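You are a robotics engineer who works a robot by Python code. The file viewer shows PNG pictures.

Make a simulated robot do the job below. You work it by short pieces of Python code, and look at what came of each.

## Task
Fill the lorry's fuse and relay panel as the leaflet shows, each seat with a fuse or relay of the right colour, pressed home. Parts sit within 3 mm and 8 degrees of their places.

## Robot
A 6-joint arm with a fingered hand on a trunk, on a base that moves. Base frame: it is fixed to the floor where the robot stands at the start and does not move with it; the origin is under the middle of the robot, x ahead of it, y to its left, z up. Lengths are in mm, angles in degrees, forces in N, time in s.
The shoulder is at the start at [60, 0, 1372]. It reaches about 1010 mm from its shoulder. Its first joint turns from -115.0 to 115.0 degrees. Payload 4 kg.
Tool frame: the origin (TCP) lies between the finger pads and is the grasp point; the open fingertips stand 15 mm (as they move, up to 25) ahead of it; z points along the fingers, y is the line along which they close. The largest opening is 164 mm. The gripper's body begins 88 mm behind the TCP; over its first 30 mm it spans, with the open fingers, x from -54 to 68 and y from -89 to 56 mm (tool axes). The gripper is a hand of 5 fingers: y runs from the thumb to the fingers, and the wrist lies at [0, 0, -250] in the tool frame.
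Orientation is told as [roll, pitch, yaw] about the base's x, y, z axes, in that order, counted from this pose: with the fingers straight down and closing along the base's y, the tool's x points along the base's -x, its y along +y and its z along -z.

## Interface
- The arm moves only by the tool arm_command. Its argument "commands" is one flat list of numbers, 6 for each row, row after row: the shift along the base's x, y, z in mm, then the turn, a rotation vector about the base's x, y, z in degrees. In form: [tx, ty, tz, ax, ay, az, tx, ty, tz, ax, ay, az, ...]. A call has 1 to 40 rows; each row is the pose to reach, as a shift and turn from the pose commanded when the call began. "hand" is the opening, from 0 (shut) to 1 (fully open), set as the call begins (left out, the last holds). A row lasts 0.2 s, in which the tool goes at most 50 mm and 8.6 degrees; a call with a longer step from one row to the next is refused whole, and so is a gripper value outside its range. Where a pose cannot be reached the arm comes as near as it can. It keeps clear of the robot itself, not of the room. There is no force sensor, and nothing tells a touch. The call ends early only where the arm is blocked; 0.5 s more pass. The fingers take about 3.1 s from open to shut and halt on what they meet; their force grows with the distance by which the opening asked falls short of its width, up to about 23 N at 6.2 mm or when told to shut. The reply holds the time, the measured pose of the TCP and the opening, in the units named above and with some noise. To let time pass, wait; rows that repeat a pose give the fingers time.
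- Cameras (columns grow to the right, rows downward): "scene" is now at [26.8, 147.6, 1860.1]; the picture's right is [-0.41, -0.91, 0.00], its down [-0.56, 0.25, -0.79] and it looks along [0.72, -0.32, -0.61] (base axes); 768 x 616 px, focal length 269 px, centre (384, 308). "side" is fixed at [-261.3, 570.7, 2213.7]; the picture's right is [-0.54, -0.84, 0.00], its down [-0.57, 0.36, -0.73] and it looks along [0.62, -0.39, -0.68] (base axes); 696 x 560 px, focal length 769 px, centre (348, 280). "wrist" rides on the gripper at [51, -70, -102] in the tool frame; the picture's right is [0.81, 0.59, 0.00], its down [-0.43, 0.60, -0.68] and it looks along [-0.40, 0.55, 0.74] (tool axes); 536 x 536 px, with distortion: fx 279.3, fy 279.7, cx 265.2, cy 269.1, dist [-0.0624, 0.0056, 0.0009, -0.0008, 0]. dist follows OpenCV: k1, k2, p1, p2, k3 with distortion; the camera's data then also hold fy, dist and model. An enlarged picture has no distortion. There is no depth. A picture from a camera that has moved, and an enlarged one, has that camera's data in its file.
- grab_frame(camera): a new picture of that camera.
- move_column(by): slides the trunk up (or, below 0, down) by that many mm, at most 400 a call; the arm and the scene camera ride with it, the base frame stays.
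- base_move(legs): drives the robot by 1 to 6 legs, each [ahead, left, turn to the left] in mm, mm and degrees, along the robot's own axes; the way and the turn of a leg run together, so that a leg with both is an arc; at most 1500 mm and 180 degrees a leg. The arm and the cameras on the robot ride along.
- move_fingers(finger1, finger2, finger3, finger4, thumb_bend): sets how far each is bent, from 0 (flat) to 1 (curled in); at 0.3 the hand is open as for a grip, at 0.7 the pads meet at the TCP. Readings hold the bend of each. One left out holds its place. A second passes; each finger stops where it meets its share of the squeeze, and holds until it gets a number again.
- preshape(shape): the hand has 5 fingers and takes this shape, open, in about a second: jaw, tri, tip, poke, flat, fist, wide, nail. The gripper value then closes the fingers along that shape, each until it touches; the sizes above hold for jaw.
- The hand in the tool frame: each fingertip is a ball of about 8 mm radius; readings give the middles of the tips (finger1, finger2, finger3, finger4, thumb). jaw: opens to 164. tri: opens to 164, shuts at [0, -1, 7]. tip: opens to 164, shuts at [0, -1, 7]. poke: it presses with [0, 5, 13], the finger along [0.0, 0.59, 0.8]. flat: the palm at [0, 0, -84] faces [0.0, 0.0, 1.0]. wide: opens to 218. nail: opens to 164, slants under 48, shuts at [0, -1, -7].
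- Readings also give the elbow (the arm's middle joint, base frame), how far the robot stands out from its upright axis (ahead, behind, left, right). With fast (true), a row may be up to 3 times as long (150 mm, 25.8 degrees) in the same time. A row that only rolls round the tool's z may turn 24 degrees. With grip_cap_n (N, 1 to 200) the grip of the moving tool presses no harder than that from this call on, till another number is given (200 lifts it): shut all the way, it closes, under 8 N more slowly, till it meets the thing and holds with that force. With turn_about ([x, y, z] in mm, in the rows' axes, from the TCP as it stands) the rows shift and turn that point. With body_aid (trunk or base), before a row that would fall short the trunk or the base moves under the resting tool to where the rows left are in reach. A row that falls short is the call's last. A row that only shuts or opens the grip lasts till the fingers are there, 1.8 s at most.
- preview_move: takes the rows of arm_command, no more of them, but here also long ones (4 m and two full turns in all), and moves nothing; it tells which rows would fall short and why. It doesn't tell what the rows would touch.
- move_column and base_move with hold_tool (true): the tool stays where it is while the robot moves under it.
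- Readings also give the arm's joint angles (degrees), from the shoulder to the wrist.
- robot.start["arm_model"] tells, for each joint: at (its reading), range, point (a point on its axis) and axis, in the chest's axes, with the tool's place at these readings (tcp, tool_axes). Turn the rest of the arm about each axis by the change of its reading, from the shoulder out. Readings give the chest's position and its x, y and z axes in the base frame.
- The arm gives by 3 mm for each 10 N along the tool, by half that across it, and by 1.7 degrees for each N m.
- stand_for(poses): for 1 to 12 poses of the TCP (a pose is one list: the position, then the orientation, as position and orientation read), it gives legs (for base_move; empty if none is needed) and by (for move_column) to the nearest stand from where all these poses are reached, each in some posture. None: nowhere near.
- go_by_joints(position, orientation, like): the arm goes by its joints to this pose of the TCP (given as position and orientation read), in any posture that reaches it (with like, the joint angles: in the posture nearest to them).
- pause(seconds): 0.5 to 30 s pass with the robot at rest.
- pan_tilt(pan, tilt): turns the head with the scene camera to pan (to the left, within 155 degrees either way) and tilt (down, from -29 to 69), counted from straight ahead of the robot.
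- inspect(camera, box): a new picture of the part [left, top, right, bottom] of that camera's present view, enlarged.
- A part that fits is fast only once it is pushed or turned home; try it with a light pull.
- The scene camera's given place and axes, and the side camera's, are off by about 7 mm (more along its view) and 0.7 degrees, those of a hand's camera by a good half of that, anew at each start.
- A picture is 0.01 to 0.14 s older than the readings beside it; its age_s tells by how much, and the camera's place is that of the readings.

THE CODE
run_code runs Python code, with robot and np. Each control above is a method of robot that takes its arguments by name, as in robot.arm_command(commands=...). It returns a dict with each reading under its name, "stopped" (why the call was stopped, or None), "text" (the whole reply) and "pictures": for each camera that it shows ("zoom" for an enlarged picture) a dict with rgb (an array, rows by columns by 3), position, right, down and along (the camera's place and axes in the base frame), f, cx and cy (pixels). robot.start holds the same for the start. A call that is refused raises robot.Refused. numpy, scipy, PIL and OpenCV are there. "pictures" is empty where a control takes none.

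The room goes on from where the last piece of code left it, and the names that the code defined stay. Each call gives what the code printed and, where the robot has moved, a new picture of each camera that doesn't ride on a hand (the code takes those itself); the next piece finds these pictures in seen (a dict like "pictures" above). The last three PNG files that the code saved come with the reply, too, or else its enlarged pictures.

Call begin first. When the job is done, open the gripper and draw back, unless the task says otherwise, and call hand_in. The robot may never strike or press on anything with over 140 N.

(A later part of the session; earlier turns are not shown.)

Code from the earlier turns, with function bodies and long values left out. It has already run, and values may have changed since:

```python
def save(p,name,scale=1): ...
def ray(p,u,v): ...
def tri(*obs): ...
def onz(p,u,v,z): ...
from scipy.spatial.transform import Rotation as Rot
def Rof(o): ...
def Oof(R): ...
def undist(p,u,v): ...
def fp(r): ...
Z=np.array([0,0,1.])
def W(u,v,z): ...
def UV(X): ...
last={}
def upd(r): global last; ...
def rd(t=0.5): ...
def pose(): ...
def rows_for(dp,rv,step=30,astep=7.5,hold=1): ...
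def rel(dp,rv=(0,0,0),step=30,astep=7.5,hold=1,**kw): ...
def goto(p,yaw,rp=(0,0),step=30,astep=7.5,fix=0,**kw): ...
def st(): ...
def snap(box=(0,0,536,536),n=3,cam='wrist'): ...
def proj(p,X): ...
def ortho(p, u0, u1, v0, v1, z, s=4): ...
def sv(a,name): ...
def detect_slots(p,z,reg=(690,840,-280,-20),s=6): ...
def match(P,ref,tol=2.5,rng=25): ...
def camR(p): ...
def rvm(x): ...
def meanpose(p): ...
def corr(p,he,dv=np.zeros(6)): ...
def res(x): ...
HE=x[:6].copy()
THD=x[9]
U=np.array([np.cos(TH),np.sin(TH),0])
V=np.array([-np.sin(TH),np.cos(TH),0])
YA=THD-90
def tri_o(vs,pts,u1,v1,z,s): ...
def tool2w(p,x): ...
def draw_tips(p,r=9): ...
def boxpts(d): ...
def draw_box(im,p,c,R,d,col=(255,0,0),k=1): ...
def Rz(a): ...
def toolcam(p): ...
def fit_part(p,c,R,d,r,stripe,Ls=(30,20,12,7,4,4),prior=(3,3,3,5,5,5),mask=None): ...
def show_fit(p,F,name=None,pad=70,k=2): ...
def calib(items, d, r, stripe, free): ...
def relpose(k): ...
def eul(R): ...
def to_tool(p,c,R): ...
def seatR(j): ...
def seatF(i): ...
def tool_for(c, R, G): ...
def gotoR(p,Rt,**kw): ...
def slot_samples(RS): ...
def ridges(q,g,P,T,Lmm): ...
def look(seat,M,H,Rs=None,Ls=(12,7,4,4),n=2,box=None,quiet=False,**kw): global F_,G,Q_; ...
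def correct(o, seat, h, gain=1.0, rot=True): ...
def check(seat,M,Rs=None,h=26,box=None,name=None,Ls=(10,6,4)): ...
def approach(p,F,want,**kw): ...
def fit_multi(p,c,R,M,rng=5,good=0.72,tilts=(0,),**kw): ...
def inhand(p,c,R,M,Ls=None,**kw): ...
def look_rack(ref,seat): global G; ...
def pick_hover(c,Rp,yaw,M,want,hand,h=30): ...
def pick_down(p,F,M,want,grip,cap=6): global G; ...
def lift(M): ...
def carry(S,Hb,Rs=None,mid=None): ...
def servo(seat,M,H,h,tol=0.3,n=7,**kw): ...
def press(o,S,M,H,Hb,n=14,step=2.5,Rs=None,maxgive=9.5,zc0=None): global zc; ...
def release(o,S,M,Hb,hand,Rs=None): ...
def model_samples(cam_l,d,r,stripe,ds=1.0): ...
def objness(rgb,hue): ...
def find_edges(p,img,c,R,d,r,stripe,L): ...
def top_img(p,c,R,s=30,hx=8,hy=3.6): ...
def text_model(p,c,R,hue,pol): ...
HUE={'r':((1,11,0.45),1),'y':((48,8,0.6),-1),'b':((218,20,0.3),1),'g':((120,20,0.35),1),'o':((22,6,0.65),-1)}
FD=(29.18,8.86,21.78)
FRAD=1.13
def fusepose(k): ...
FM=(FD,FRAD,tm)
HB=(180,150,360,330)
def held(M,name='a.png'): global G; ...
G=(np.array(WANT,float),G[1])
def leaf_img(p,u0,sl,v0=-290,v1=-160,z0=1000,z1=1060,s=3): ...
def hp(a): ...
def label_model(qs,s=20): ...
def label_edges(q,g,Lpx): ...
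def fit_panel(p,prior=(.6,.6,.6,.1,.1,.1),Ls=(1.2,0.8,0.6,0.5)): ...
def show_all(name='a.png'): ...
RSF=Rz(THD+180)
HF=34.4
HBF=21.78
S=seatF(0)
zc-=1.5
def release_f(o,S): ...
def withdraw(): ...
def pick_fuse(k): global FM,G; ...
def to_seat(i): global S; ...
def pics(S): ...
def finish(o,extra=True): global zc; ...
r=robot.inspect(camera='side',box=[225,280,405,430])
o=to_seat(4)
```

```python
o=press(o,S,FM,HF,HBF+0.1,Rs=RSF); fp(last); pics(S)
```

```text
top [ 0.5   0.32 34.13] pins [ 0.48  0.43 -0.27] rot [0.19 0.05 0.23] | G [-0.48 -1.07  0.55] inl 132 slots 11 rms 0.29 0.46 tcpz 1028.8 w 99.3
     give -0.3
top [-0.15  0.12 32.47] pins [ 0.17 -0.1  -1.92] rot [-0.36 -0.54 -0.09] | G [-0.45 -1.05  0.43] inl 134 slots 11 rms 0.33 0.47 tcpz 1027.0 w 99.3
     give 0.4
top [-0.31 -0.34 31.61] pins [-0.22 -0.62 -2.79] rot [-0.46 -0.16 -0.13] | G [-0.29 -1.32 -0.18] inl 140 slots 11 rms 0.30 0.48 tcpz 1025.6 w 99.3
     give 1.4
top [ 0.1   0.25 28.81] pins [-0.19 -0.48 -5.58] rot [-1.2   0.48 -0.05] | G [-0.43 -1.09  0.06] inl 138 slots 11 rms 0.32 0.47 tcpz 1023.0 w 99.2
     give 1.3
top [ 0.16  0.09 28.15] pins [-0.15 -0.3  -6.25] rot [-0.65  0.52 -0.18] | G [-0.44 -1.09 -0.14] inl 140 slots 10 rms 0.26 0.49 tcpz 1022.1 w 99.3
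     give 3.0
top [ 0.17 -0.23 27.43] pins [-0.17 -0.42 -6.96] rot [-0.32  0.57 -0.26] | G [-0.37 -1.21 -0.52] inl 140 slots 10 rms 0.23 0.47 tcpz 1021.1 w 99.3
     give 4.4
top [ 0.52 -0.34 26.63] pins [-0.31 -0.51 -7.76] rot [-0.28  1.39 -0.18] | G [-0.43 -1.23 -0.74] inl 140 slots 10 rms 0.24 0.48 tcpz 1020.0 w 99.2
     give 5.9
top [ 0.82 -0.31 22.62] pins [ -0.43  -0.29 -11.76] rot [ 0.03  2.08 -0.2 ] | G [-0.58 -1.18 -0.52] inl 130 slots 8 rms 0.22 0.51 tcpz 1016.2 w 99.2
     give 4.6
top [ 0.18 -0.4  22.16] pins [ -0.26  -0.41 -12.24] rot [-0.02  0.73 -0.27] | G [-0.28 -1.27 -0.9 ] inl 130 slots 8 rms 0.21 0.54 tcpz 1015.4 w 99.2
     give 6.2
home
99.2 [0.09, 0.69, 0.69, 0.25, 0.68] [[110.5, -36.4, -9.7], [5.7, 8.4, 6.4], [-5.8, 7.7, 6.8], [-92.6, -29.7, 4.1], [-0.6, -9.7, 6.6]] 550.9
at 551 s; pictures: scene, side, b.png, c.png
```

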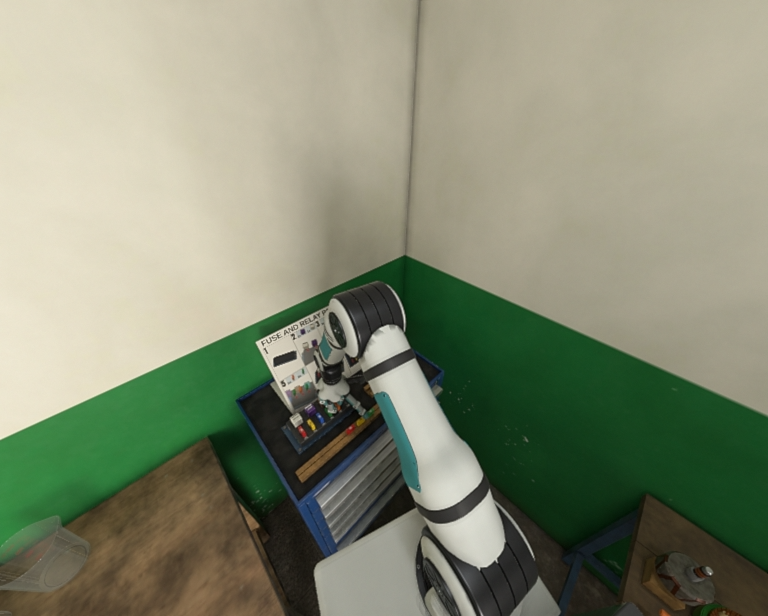

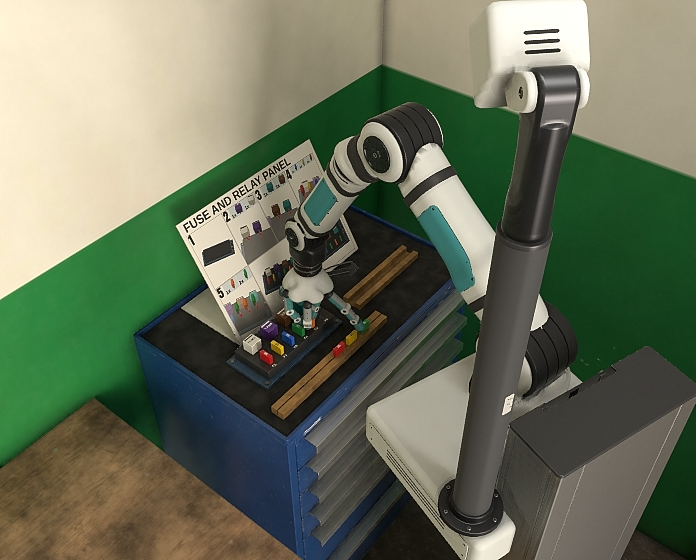

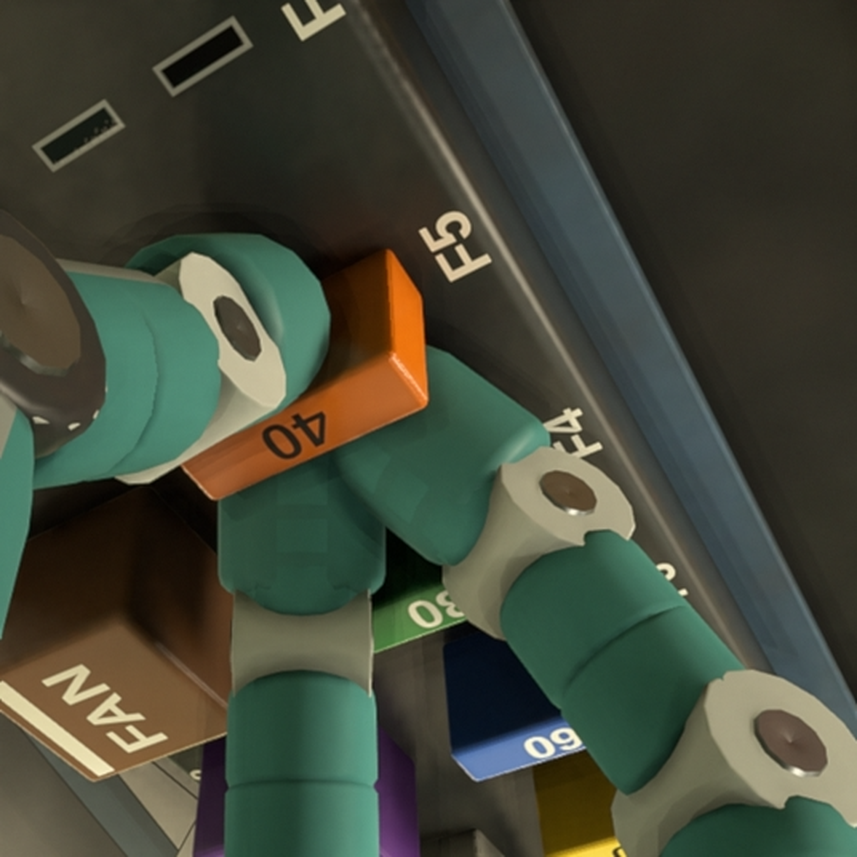

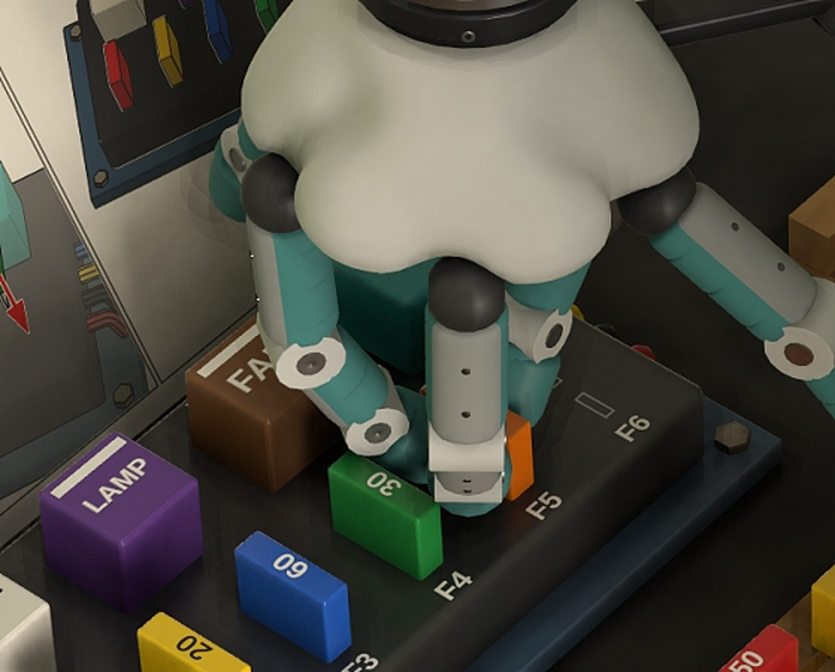

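```python
finish(o)
p,F=pick_fuse('g2')
r=robot.inspect(camera='side',box=[225,280,405,430]); save(r['pictures']['zoom'],'c.png',1.2)
```

```text
top [-0.02 -0.49 22.23] pins [ -0.25  -0.47 -12.17] rot [ 0.03  0.38 -0.33] | G [-0.22 -1.35 -1.19] inl 132 slots 8 rms 0.21 0.53 tcpz 1015.2 w 99.2
97.4 [0.09, 0.67, 0.67, 0.25, 0.65] [[110.5, -36.4, -9.7], [9.0, 11.9, 7.1], [-8.1, 11.0, 6.9], [-92.6, -29.7, 4.1], [-0.7, -18.1, 6.7]] 555.5
check top [-0.06 -0.47 22.17] [ -0.67  -0.29 179.81] inl 154 199 slots 6
[-0.01 -1.25 -0.16]
check top [-0.21 -0.63 22.44] [ -0.39  -0.04 179.57] inl 139 199 slots 8
26.8 [0.0, 0.63, 0.63, 0.0, 0.63] [[110.5, -35.7, -8.7], [13.4, 17.3, 7.1], [-13.1, 18.2, 7.6], [-112.8, -35.9, -10.6], [-0.2, -22.3, 6.8]] 565.2
hover [-0.21  0.16  0.31] 88 142 [-1.12 -2.45 15.54]
down [-0.31  0.66  0.22] [ 0.01 -0.04 89.84] 101 142 [-0.68 -0.29  1.18]
down [ 0.   -0.03 -0.82] [ 0.27 -0.12 90.12] 94 142 [ 0.22 -1.13  1.95]
5.1 [0.27, 0.68, 0.68, 0.27, 0.69] [[90.3, -28.6, 5.2], [7.5, 8.8, 7.0], [-7.4, 9.4, 7.0], [-88.9, -29.1, 5.1], [0.5, -10.5, 6.4]] 571.2
held [ 0.18 -0.71  1.5 ] [ 0.06 -0.49 91.01] 117 200 sd [0.05 0.08 0.12 0.1  0.16 0.15]
5.3 [0.27, 0.69, 0.69, 0.27, 0.69] [[88.7, -28.5, 5.3], [7.0, 8.9, 6.2], [-6.1, 9.3, 5.1], [-90.4, -29.1, 4.9], [-0.5, -9.9, 7.6]] 576.5
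held [ 0.11 -0.48  1.09] [-0.21 -0.14 90.32] 121 200 sd [0.06 0.09 0.14 0.12 0.12 0.15]
at 576 s; pictures: scene, side, b.png, a.png, c.png
```

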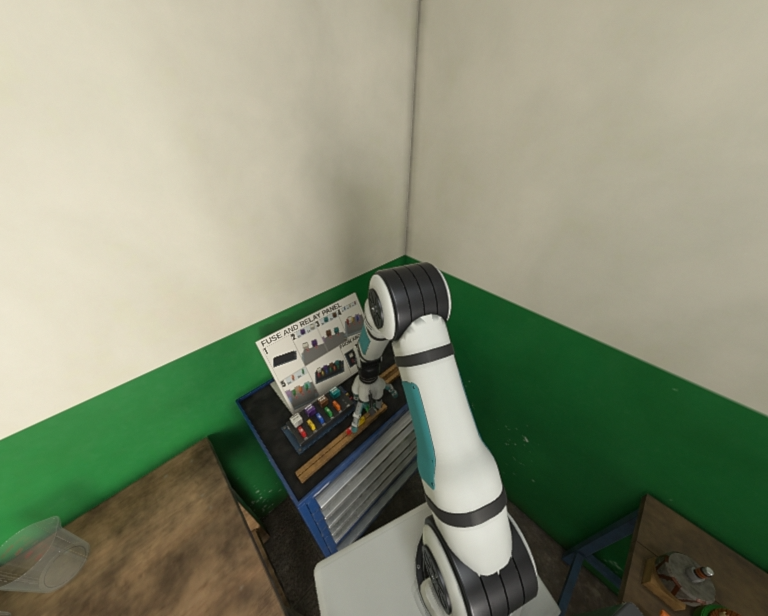

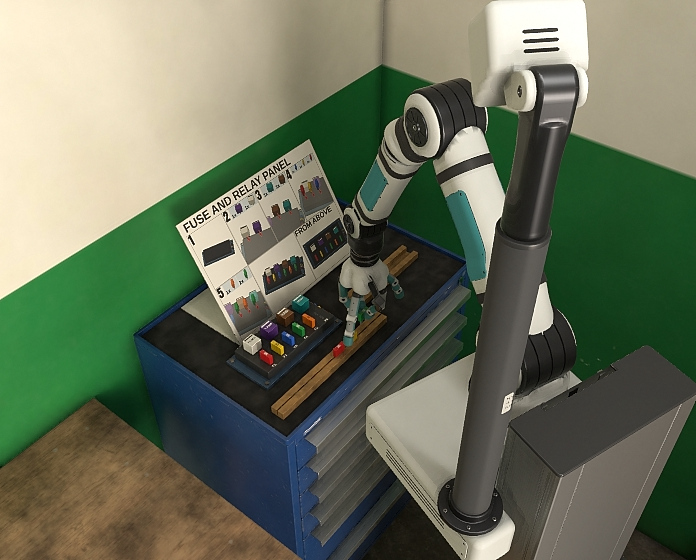

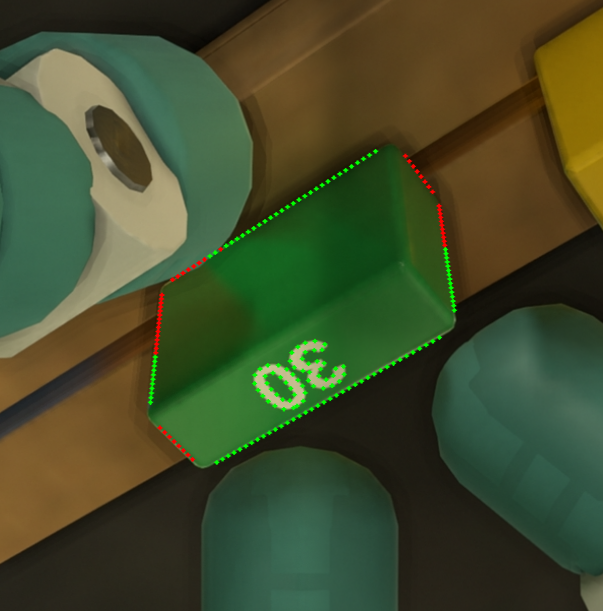

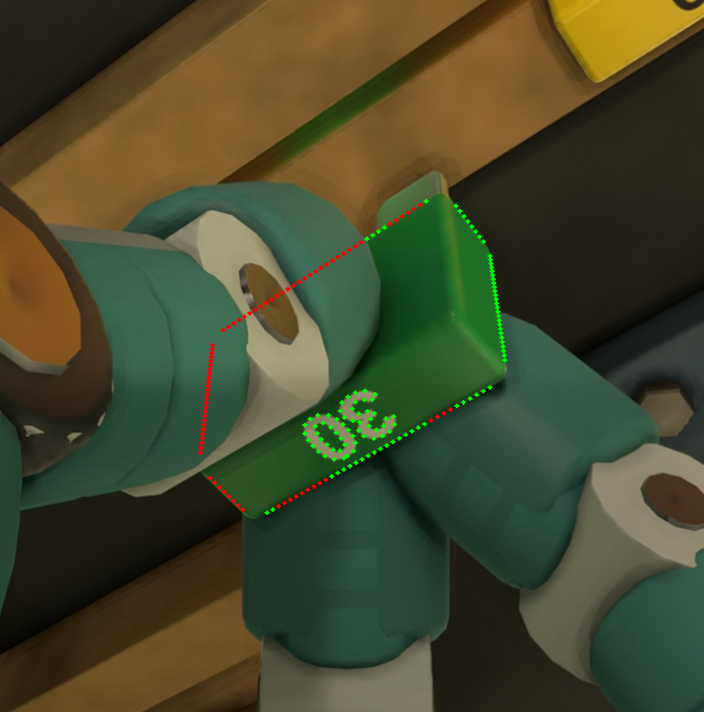

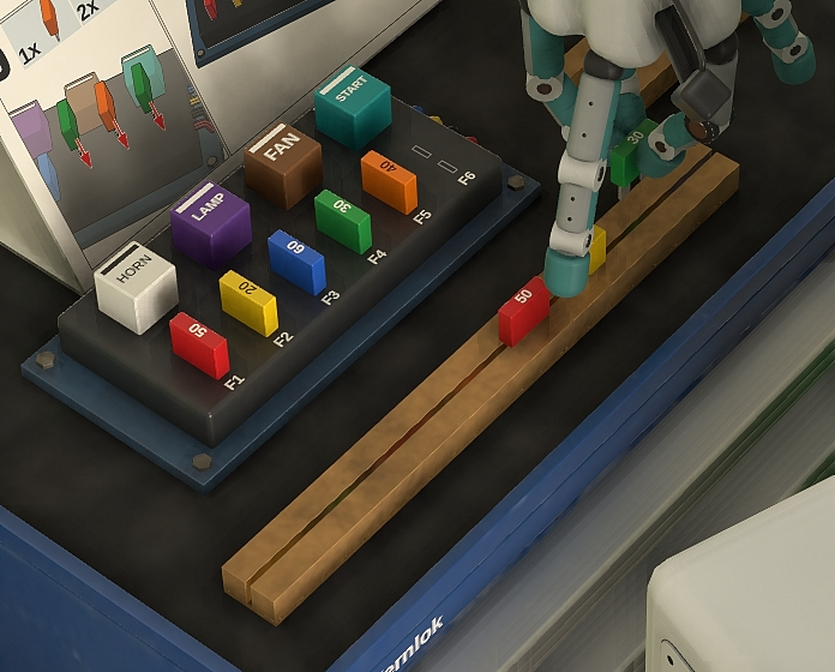

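```python
upd(robot.move_fingers(finger1=0.0,finger4=0.25)); rd(0.5); fp(last)
S=seatF(5); rel([0,0,50]); goto(W(690,S@V,1090),THD); carry(S,HBF,RSF)
p=toolcam(corr(snap(HB,2),HE)); M0=(FD,FRAD,dict(hue=(115,28,0.3)))
cands=[]
ray_=(G[0]-p['position']); ray_/=np.linalg.norm(ray_)
for dd in (0,-1,-2,-3):
    F=fit_part(p,G[0]+dd*ray_,G[1],*M0,Ls=(8,5,4,4)); print(F['c'],F['inl'],F['n'],round(F['rms'],2),F['sd']); cands.append(F)
F=max(cands,key=lambda F:F['inl']); show_fit(p,F,'a.png',pad=100)
F2=fit_part(p,*G,*FM,Ls=(8,5,4,4)); print('with text',F2['c'],F2['inl'],Rot.from_matrix(F2['R']@F['R'].T).as_rotvec(degrees=True))
```

```text
100.5 [0.05, 0.69, 0.69, 0.25, 0.69] [[110.5, -36.6, -10.1], [7.2, 8.7, 5.7], [-7.2, 9.1, 6.4], [-90.7, -29.2, 4.7], [-0.5, -9.9, 7.6]] 577.9
target [ 754.87 -284.28 1082.01] [-0.17  0.19 19.38]
t 585.9 uvz [ 754.23 -283.3  1047.3 ] ori [-0.2, 0.0, 19.3] w 100.5 j [-4.9, 44.1, 0.0, 98.9, -0.2, 37.0, -104.1] chest [199.9, -57.9, 1370.7]
[ 0.49 -1.48 -0.09] 84 142 0.36 [0.05 0.07 0.1  0.12 0.12 0.13]
[ 0.49 -1.48 -0.09] 84 142 0.36 [0.05 0.07 0.1  0.12 0.12 0.13]
[ 0.49 -1.48 -0.09] 84 142 0.36 [0.05 0.07 0.1  0.12 0.12 0.13]
[ 0.49 -1.48 -0.09] 84 142 0.36 [0.05 0.07 0.1  0.12 0.12 0.13]
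with text [ 0.17 -0.75  0.82] 129 [ 0.81  0.27 -0.15]
at 586 s; pictures: scene, side, a.png
```

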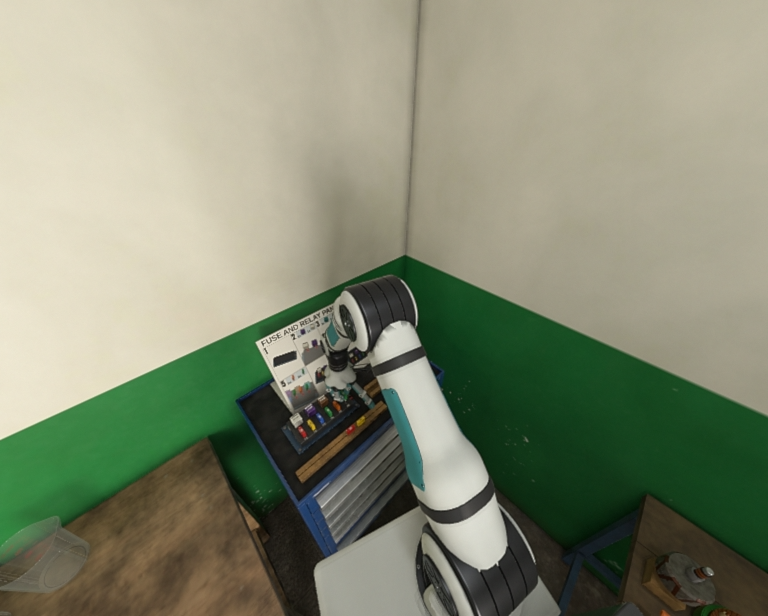

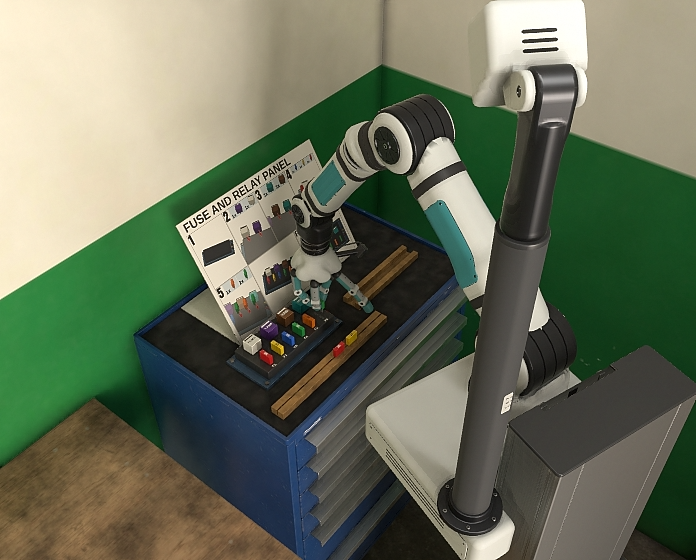

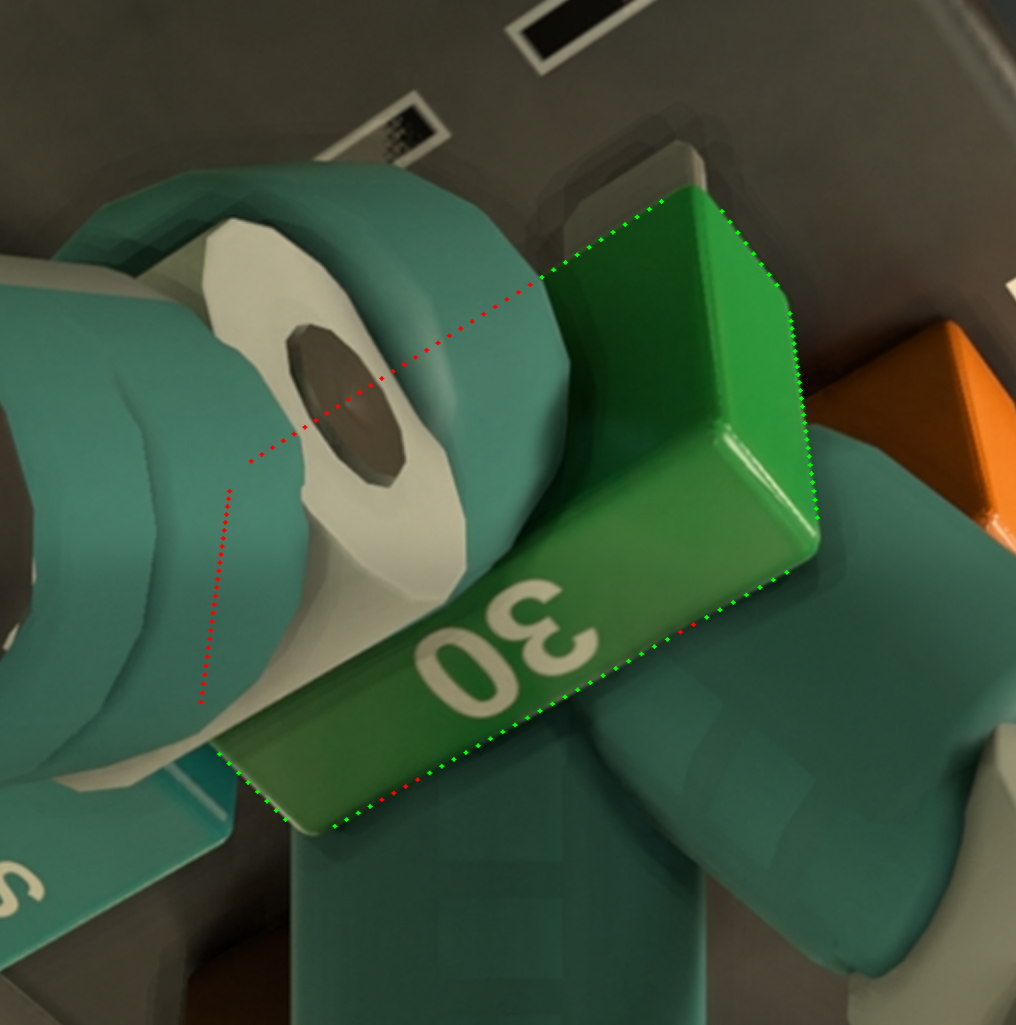

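```python
tm,im=text_model(p,F['c'],F['R'],(115,28,0.3),1); FM=(FD,FRAD,tm); G=(F['c'],F['R'])
BOX=(165,100,445,380)
o=servo(S,FM,HF,2.5,Rs=RSF); print(Q_['pf']['dv'],Q_['pf']['sd']); pics(S); show_all()
```

```text
top [-1.16  0.49 54.06] pins [-0.96  1.19 19.67] rot [ 1.18 -0.31 -0.57] | G [ 0.55 -1.65 -0.28] inl 149 slots 12 rms 0.35 0.40 tcpz 1047.9 w 100.5
top [ 0.48  0.04 36.81] pins [0.34 0.04 2.41] rot [ 0.01  0.23 -0.21] | G [ 0.55 -1.66 -0.29] inl 149 slots 11 rms 0.35 0.44 tcpz 1030.6 w 100.5
top [ 0.44  0.04 36.82] pins [0.31 0.06 2.42] rot [ 0.04  0.23 -0.13] | G [ 0.55 -1.66 -0.29] inl 150 slots 11 rms 0.37 0.44 tcpz 1030.6 w 100.5
top [ 0.47  0.04 36.84] pins [0.33 0.06 2.44] rot [ 0.04  0.22 -0.12] | G [ 0.55 -1.66 -0.29] inl 149 slots 11 rms 0.35 0.44 tcpz 1030.7 w 100.5
top [ 0.45  0.04 36.83] pins [0.31 0.07 2.43] rot [ 0.04  0.22 -0.14] | G [ 0.55 -1.66 -0.29] inl 150 slots 11 rms 0.36 0.44 tcpz 1030.6 w 100.5
top [ 0.45  0.04 36.82] pins [0.32 0.07 2.42] rot [ 0.04  0.22 -0.14] | G [ 0.55 -1.66 -0.29] inl 150 slots 11 rms 0.36 0.44 tcpz 1030.6 w 100.5
top [ 0.45  0.62 35.84] pins [0.28 0.64 1.44] rot [ 0.03  0.29 -0.13] | G [ 0.55 -1.66 -0.29] inl 149 slots 11 rms 0.36 0.43 tcpz 1029.7 w 100.5
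[-0.34 -0.71  0.21 -0.12  0.    0.01] [0.06 0.09 0.18 0.06 0.09 0.02]
at 594 s; pictures: scene, side, b.png, c.png, a.png
```

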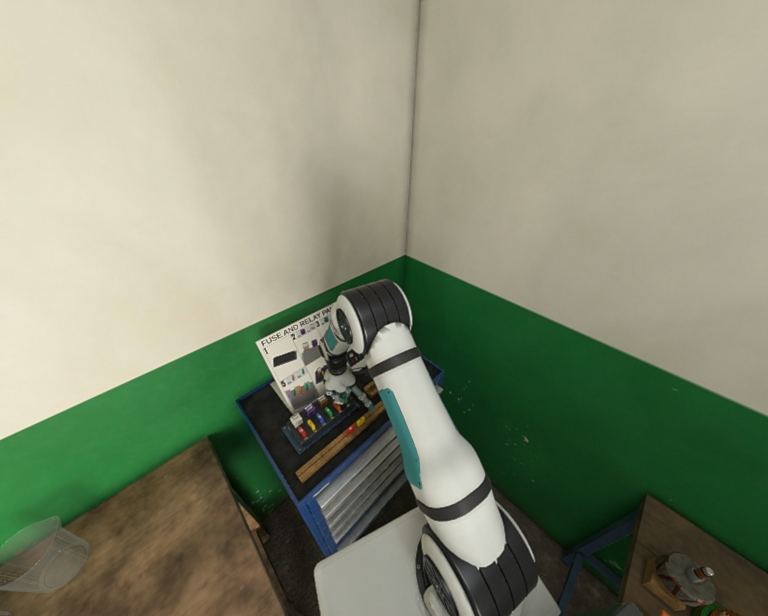

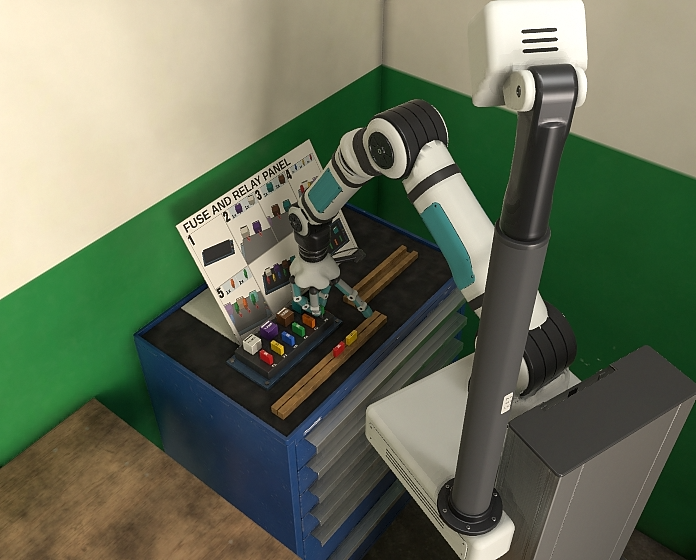

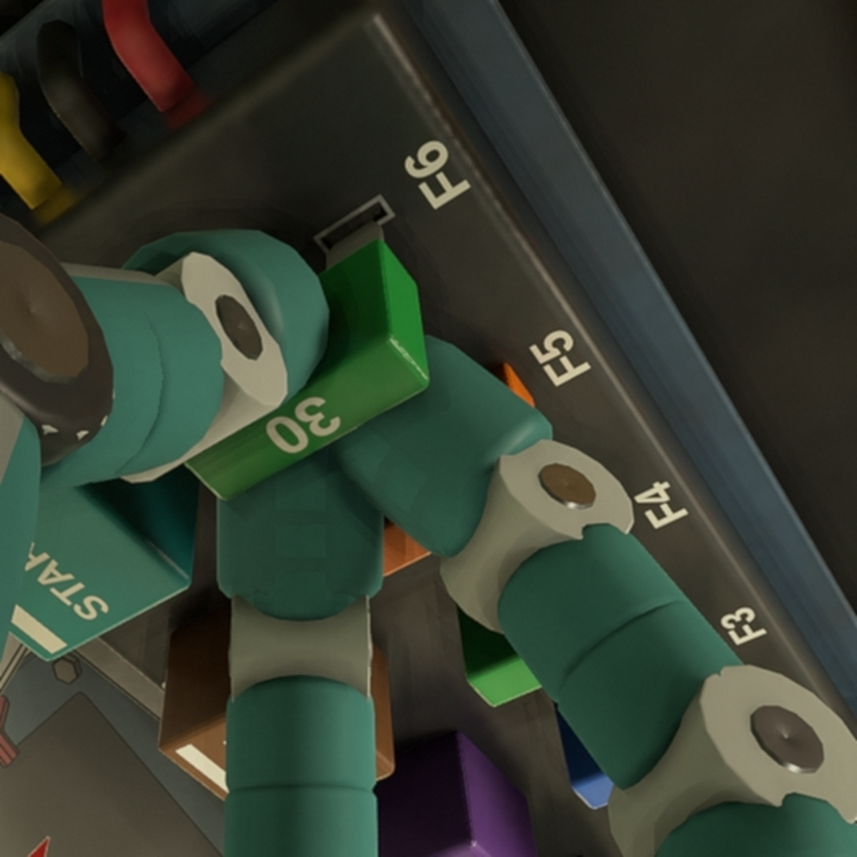

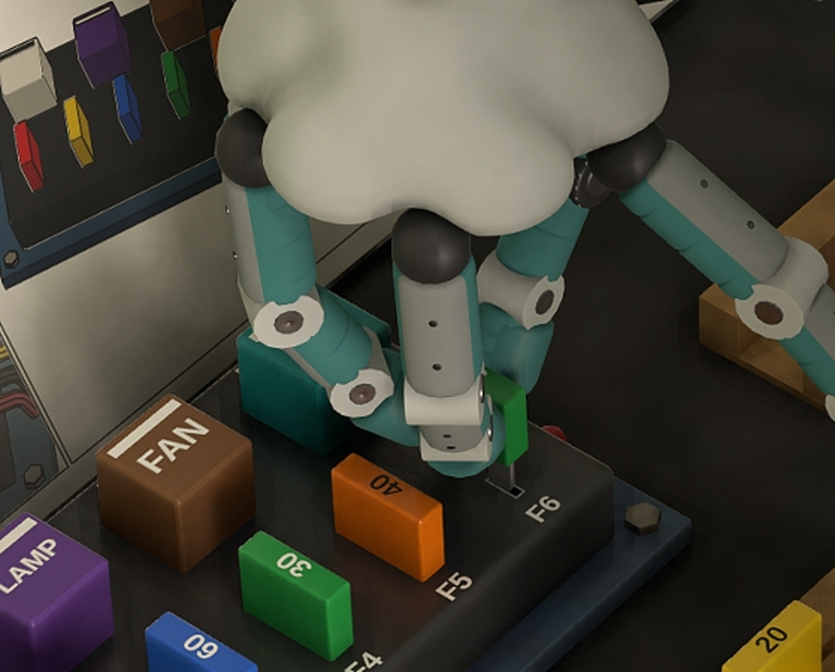

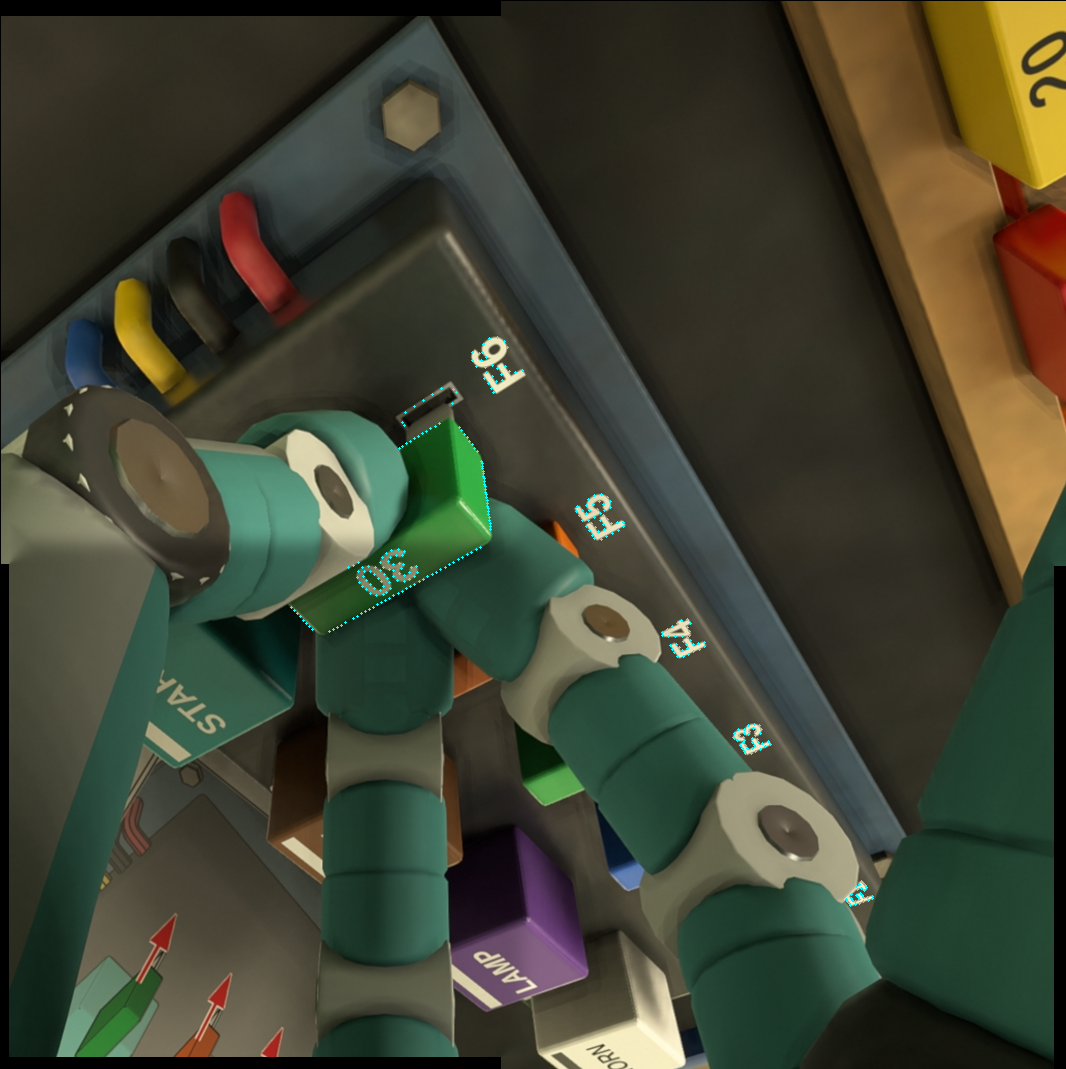

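```python
rel(-0.6*V-0.2*U+0.8*Z,hold=2); rd(); o=look(S,FM,HF,Rs=RSF)
d=UV(o['pin']-S)
if np.hypot(*d[:2])<0.8:
    o=press(o,S,FM,HF,HBF+0.15,Rs=RSF); fp(last)
pics(S)
```

```text
top [ 0.32 -1.24 36.89] pins [ 0.15 -1.23  2.49] rot [ 0.    0.28 -0.16] | G [ 0.56 -1.67 -0.29] inl 150 slots 11 rms 0.36 0.43 tcpz 1030.7 w 100.5
at 595 s; pictures: scene, side, b.png, c.png
```

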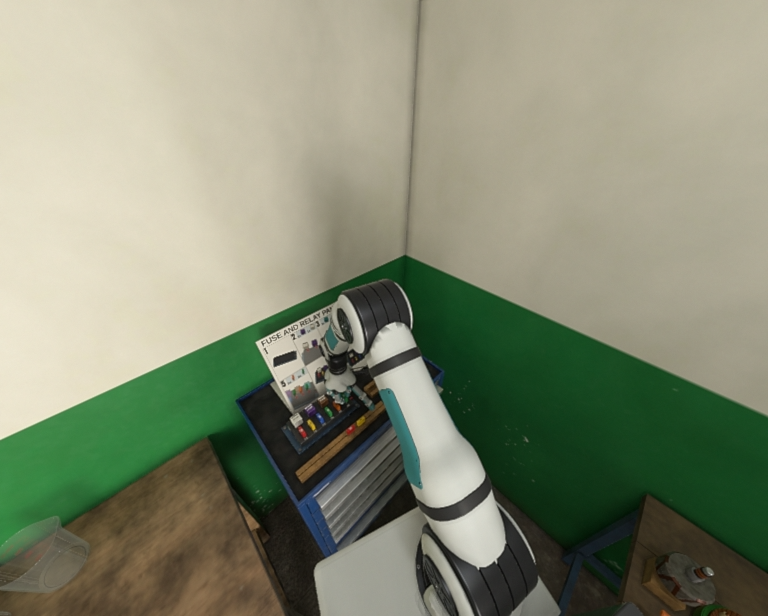

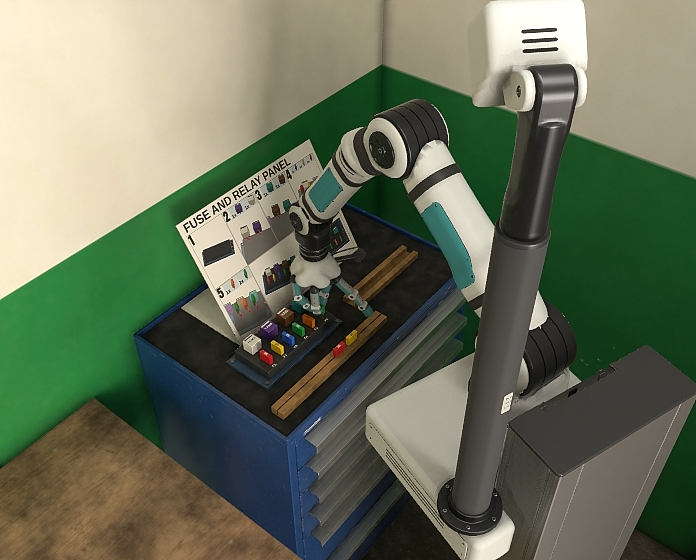

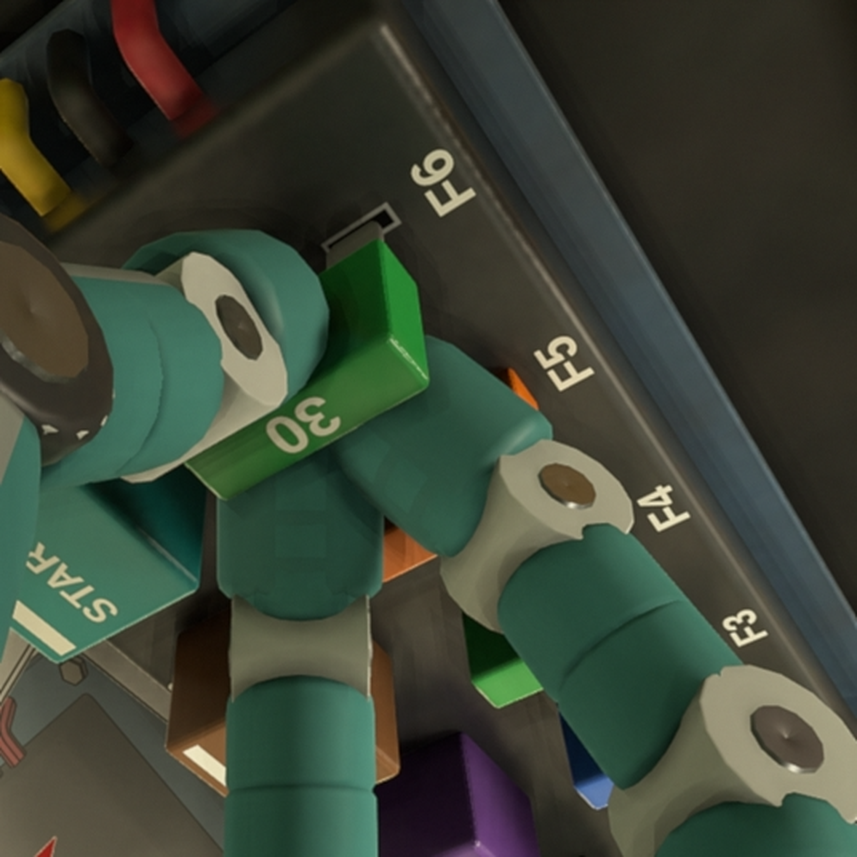

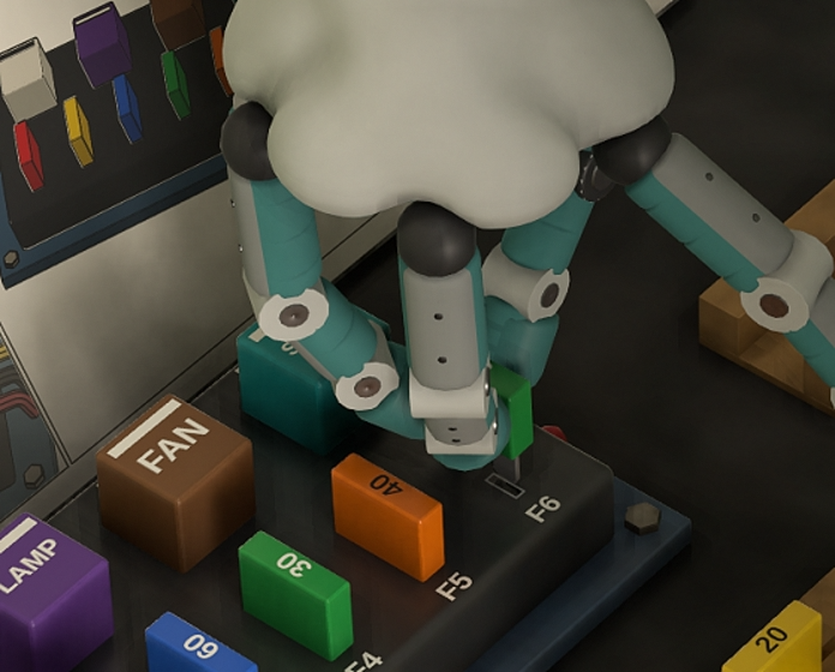

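```python
o=servo(S,FM,HF,2.3,tol=0.45,Rs=RSF); d=UV(o['pin']-S)
if np.hypot(*d[:2])<0.6:
    o=press(o,S,FM,HF,HBF+0.15,Rs=RSF); fp(last)
pics(S)
```

```text
top [ 0.32 -1.24 36.89] pins [ 0.15 -1.23  2.49] rot [ 0.02  0.29 -0.14] | G [ 0.56 -1.67 -0.3 ] inl 149 slots 11 rms 0.35 0.43 tcpz 1030.7 w 100.5
top [-0.17  0.35 36.69] pins [-0.35  0.37  2.29] rot [ 0.03  0.3  -0.13] | G [ 0.56 -1.66 -0.29] inl 149 slots 11 rms 0.36 0.44 tcpz 1030.5 w 100.5
top [-0.17  0.34 36.69] pins [-0.35  0.36  2.29] rot [ 0.03  0.3  -0.15] | G [ 0.56 -1.66 -0.29] inl 150 slots 11 rms 0.37 0.44 tcpz 1030.5 w 100.5
top [-0.17  0.35 36.68] pins [-0.35  0.38  2.28] rot [ 0.05  0.3  -0.1 ] | G [ 0.55 -1.66 -0.29] inl 150 slots 11 rms 0.36 0.44 tcpz 1030.5 w 100.5
top [-0.16  0.34 36.68] pins [-0.34  0.37  2.28] rot [ 0.04  0.3  -0.13] | G [ 0.55 -1.66 -0.29] inl 150 slots 11 rms 0.36 0.44 tcpz 1030.5 w 100.5
top [ 0.48  0.19 36.75] pins [0.31 0.2  2.35] rot [ 0.01  0.29 -0.14] | G [ 0.56 -1.67 -0.29] inl 150 slots 11 rms 0.36 0.43 tcpz 1030.6 w 100.5
top [ 0.48 -0.17 34.48] pins [ 0.32 -0.16  0.08] rot [ 0.03  0.25 -0.11] | G [ 0.56 -1.67 -0.3 ] inl 148 slots 11 rms 0.35 0.45 tcpz 1028.3 w 100.5
     give 0.2
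top [ 0.43  0.18 33.12] pins [ 0.31 -0.18 -1.28] rot [-0.6   0.19 -0.5 ] | G [ 0.56 -1.63 -0.39] inl 149 slots 11 rms 0.37 0.44 tcpz 1026.8 w 100.5
     give 1.3
top [ 0.97 -0.21 31.37] pins [-0.07 -0.11 -3.01] rot [ 0.15  1.73 -0.5 ] | G [ 0.39 -1.57 -0.43] inl 144 slots 11 rms 0.28 0.45 tcpz 1025.0 w 100.5
     give 2.0
top [ 1.03 -0.36 29.55] pins [-0.25 -0.51 -4.82] rot [-0.27  2.14 -0.46] | G [ 0.49 -1.75 -0.68] inl 148 slots 9 rms 0.30 0.48 tcpz 1023.0 w 100.5
     give 2.4
top [ 0.87  0.31 27.83] pins [-0.18 -0.18 -6.55] rot [-0.83  1.76 -0.47] | G [ 0.48 -1.71 -0.8 ] inl 146 slots 8 rms 0.34 0.52 tcpz 1021.1 w 100.5
     give 3.1
top [ 0.87  0.07 27.28] pins [-0.39 -0.68 -7.09] rot [-1.26  2.1  -0.35] | G [ 0.62 -1.9  -1.35] inl 143 slots 6 rms 0.36 0.55 tcpz 1020.0 w 100.5
     give 4.5
top [ 1.05 -0.58 24.33] pins [ -0.58  -0.29 -10.03] rot [ 0.47  2.71 -0.33] | G [ 0.42 -1.91 -1.18] inl 146 slots 6 rms 0.31 0.58 tcpz 1017.2 w 100.5
     give 4.2
top [ 0.25 -0.45 22.31] pins [ -0.11   0.35 -12.08] rot [ 1.32  0.62 -0.44] | G [ 0.55 -1.79 -1.09] inl 137 slots 6 rms 0.26 0.58 tcpz 1015.3 w 100.5
     give 4.8
home
100.5 [0.04, 0.69, 0.69, 0.25, 0.69] [[110.5, -36.6, -10.1], [5.4, 7.9, 6.1], [-5.6, 7.7, 6.1], [-90.7, -29.2, 4.7], [-0.5, -9.9, 7.6]] 610.5
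at 611 s; pictures: scene, side, b.png, c.png
```

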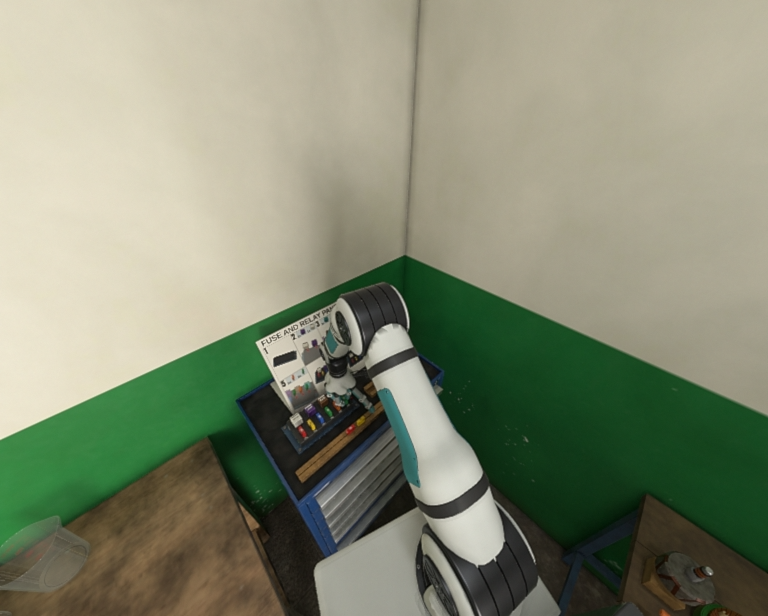

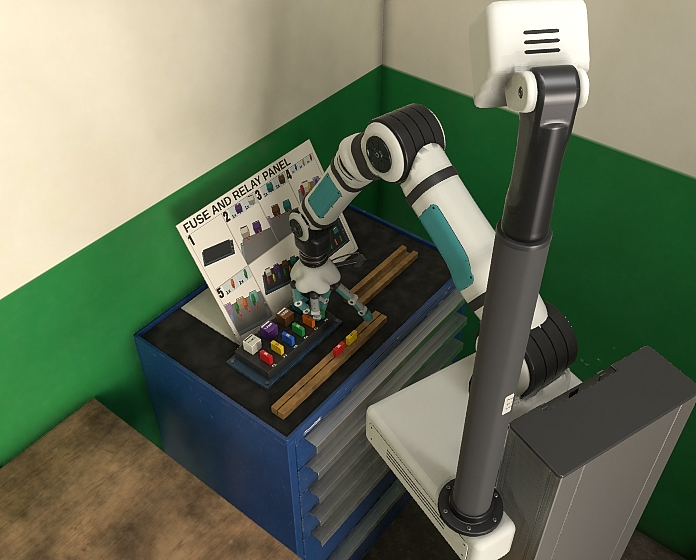

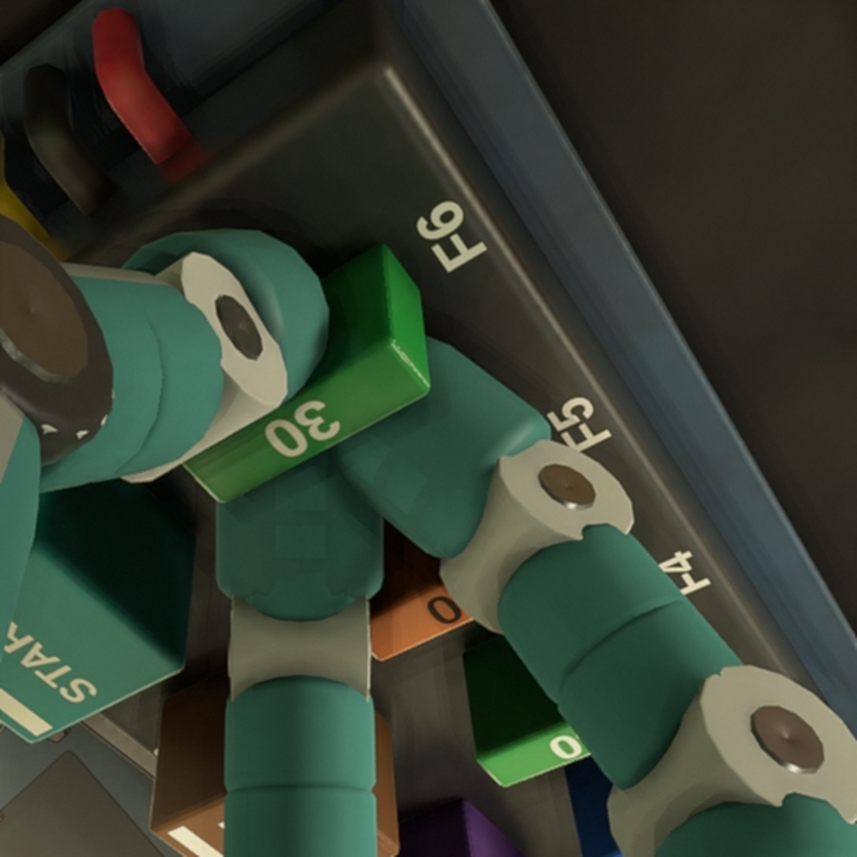

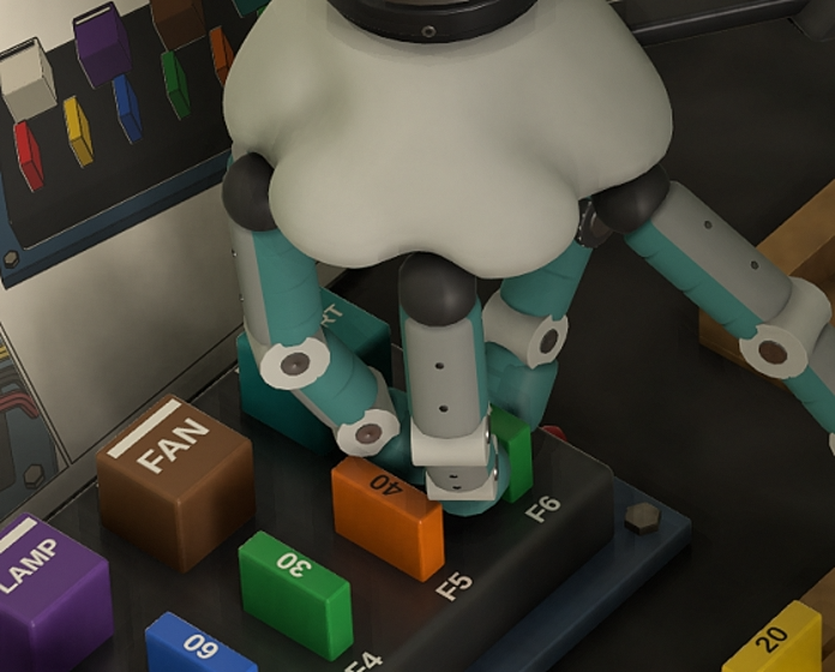

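```python
rel(-2*Z,hold=2); zc-=2; rd(); o=look(S,FM,HF,Rs=RSF)
finish(o)
goto(W(700,-220,1110),YA+30); upd(robot.arm_command(commands=[0,0,0,0,0,0]*3,hand=1.0)); rd(2.5); fp(last)
fin=[]
for (u,v,z,yaw) in [(730,-225,1090,YA),(715,-190,1095,YA+35),(730,-170,1085,YA-10),(700,-190,1110,YA-50)]:
    goto(W(u,v,z),yaw); rd(); fin.append(fit_panel(corr(snap((60,0,480,420),3),HE))); print(fin[-1]['pf']['nl'],fin[-1]['pf']['dv'])
save(fin[0],'a.png',0.65); save(fin[1],'b.png',0.65)
```

```text
top [ 0.09 -0.43 22.17] pins [ -0.14   0.29 -12.22] rot [ 1.19  0.4  -0.41] | G [ 0.71 -1.8  -1.28] inl 137 slots 6 rms 0.26 0.62 tcpz 1015.0 w 100.5
top [-0.02 -0.33 22.17] pins [ -0.16   0.23 -12.23] rot [ 0.93  0.23 -0.39] | G [ 0.7  -1.87 -1.45] inl 137 slots 6 rms 0.28 0.59 tcpz 1014.8 w 100.5
98.6 [0.04, 0.66, 0.67, 0.25, 0.65] [[110.5, -36.6, -10.1], [11.9, 11.4, 5.6], [-9.1, 12.2, 5.9], [-90.7, -29.2, 4.7], [0.0, -19.5, 5.9]] 616.5
check top [-0.25 -0.53 22.31] [ -1.27   0.14 179.55] inl 149 202 slots 2
[ 1.3  -1.34 -1.14]
check top [-0.17 -0.3  22.02] [ -1.59   0.14 179.55] inl 139 202 slots 8
163.6 [0.0, 0.3, 0.3, 0.0, 0.3] [[112.5, -36.9, -11.4], [53.4, 72.9, 6.3], [-52.9, 73.1, 7.8], [-113.2, -37.4, -11.3], [0.5, -89.6, 6.6]] 627.6
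6 [-0.51  0.59 -0.81  0.03  0.01 -0.04]
6 [-0.14  0.06  0.14  0.01 -0.    0.02]
6 [ 0.15 -0.18 -0.2   0.01 -0.01  0.08]
6 [ 0.44  0.4  -0.55  0.08 -0.    0.  ]
at 636 s; pictures: scene, side, a.png, b.png
```

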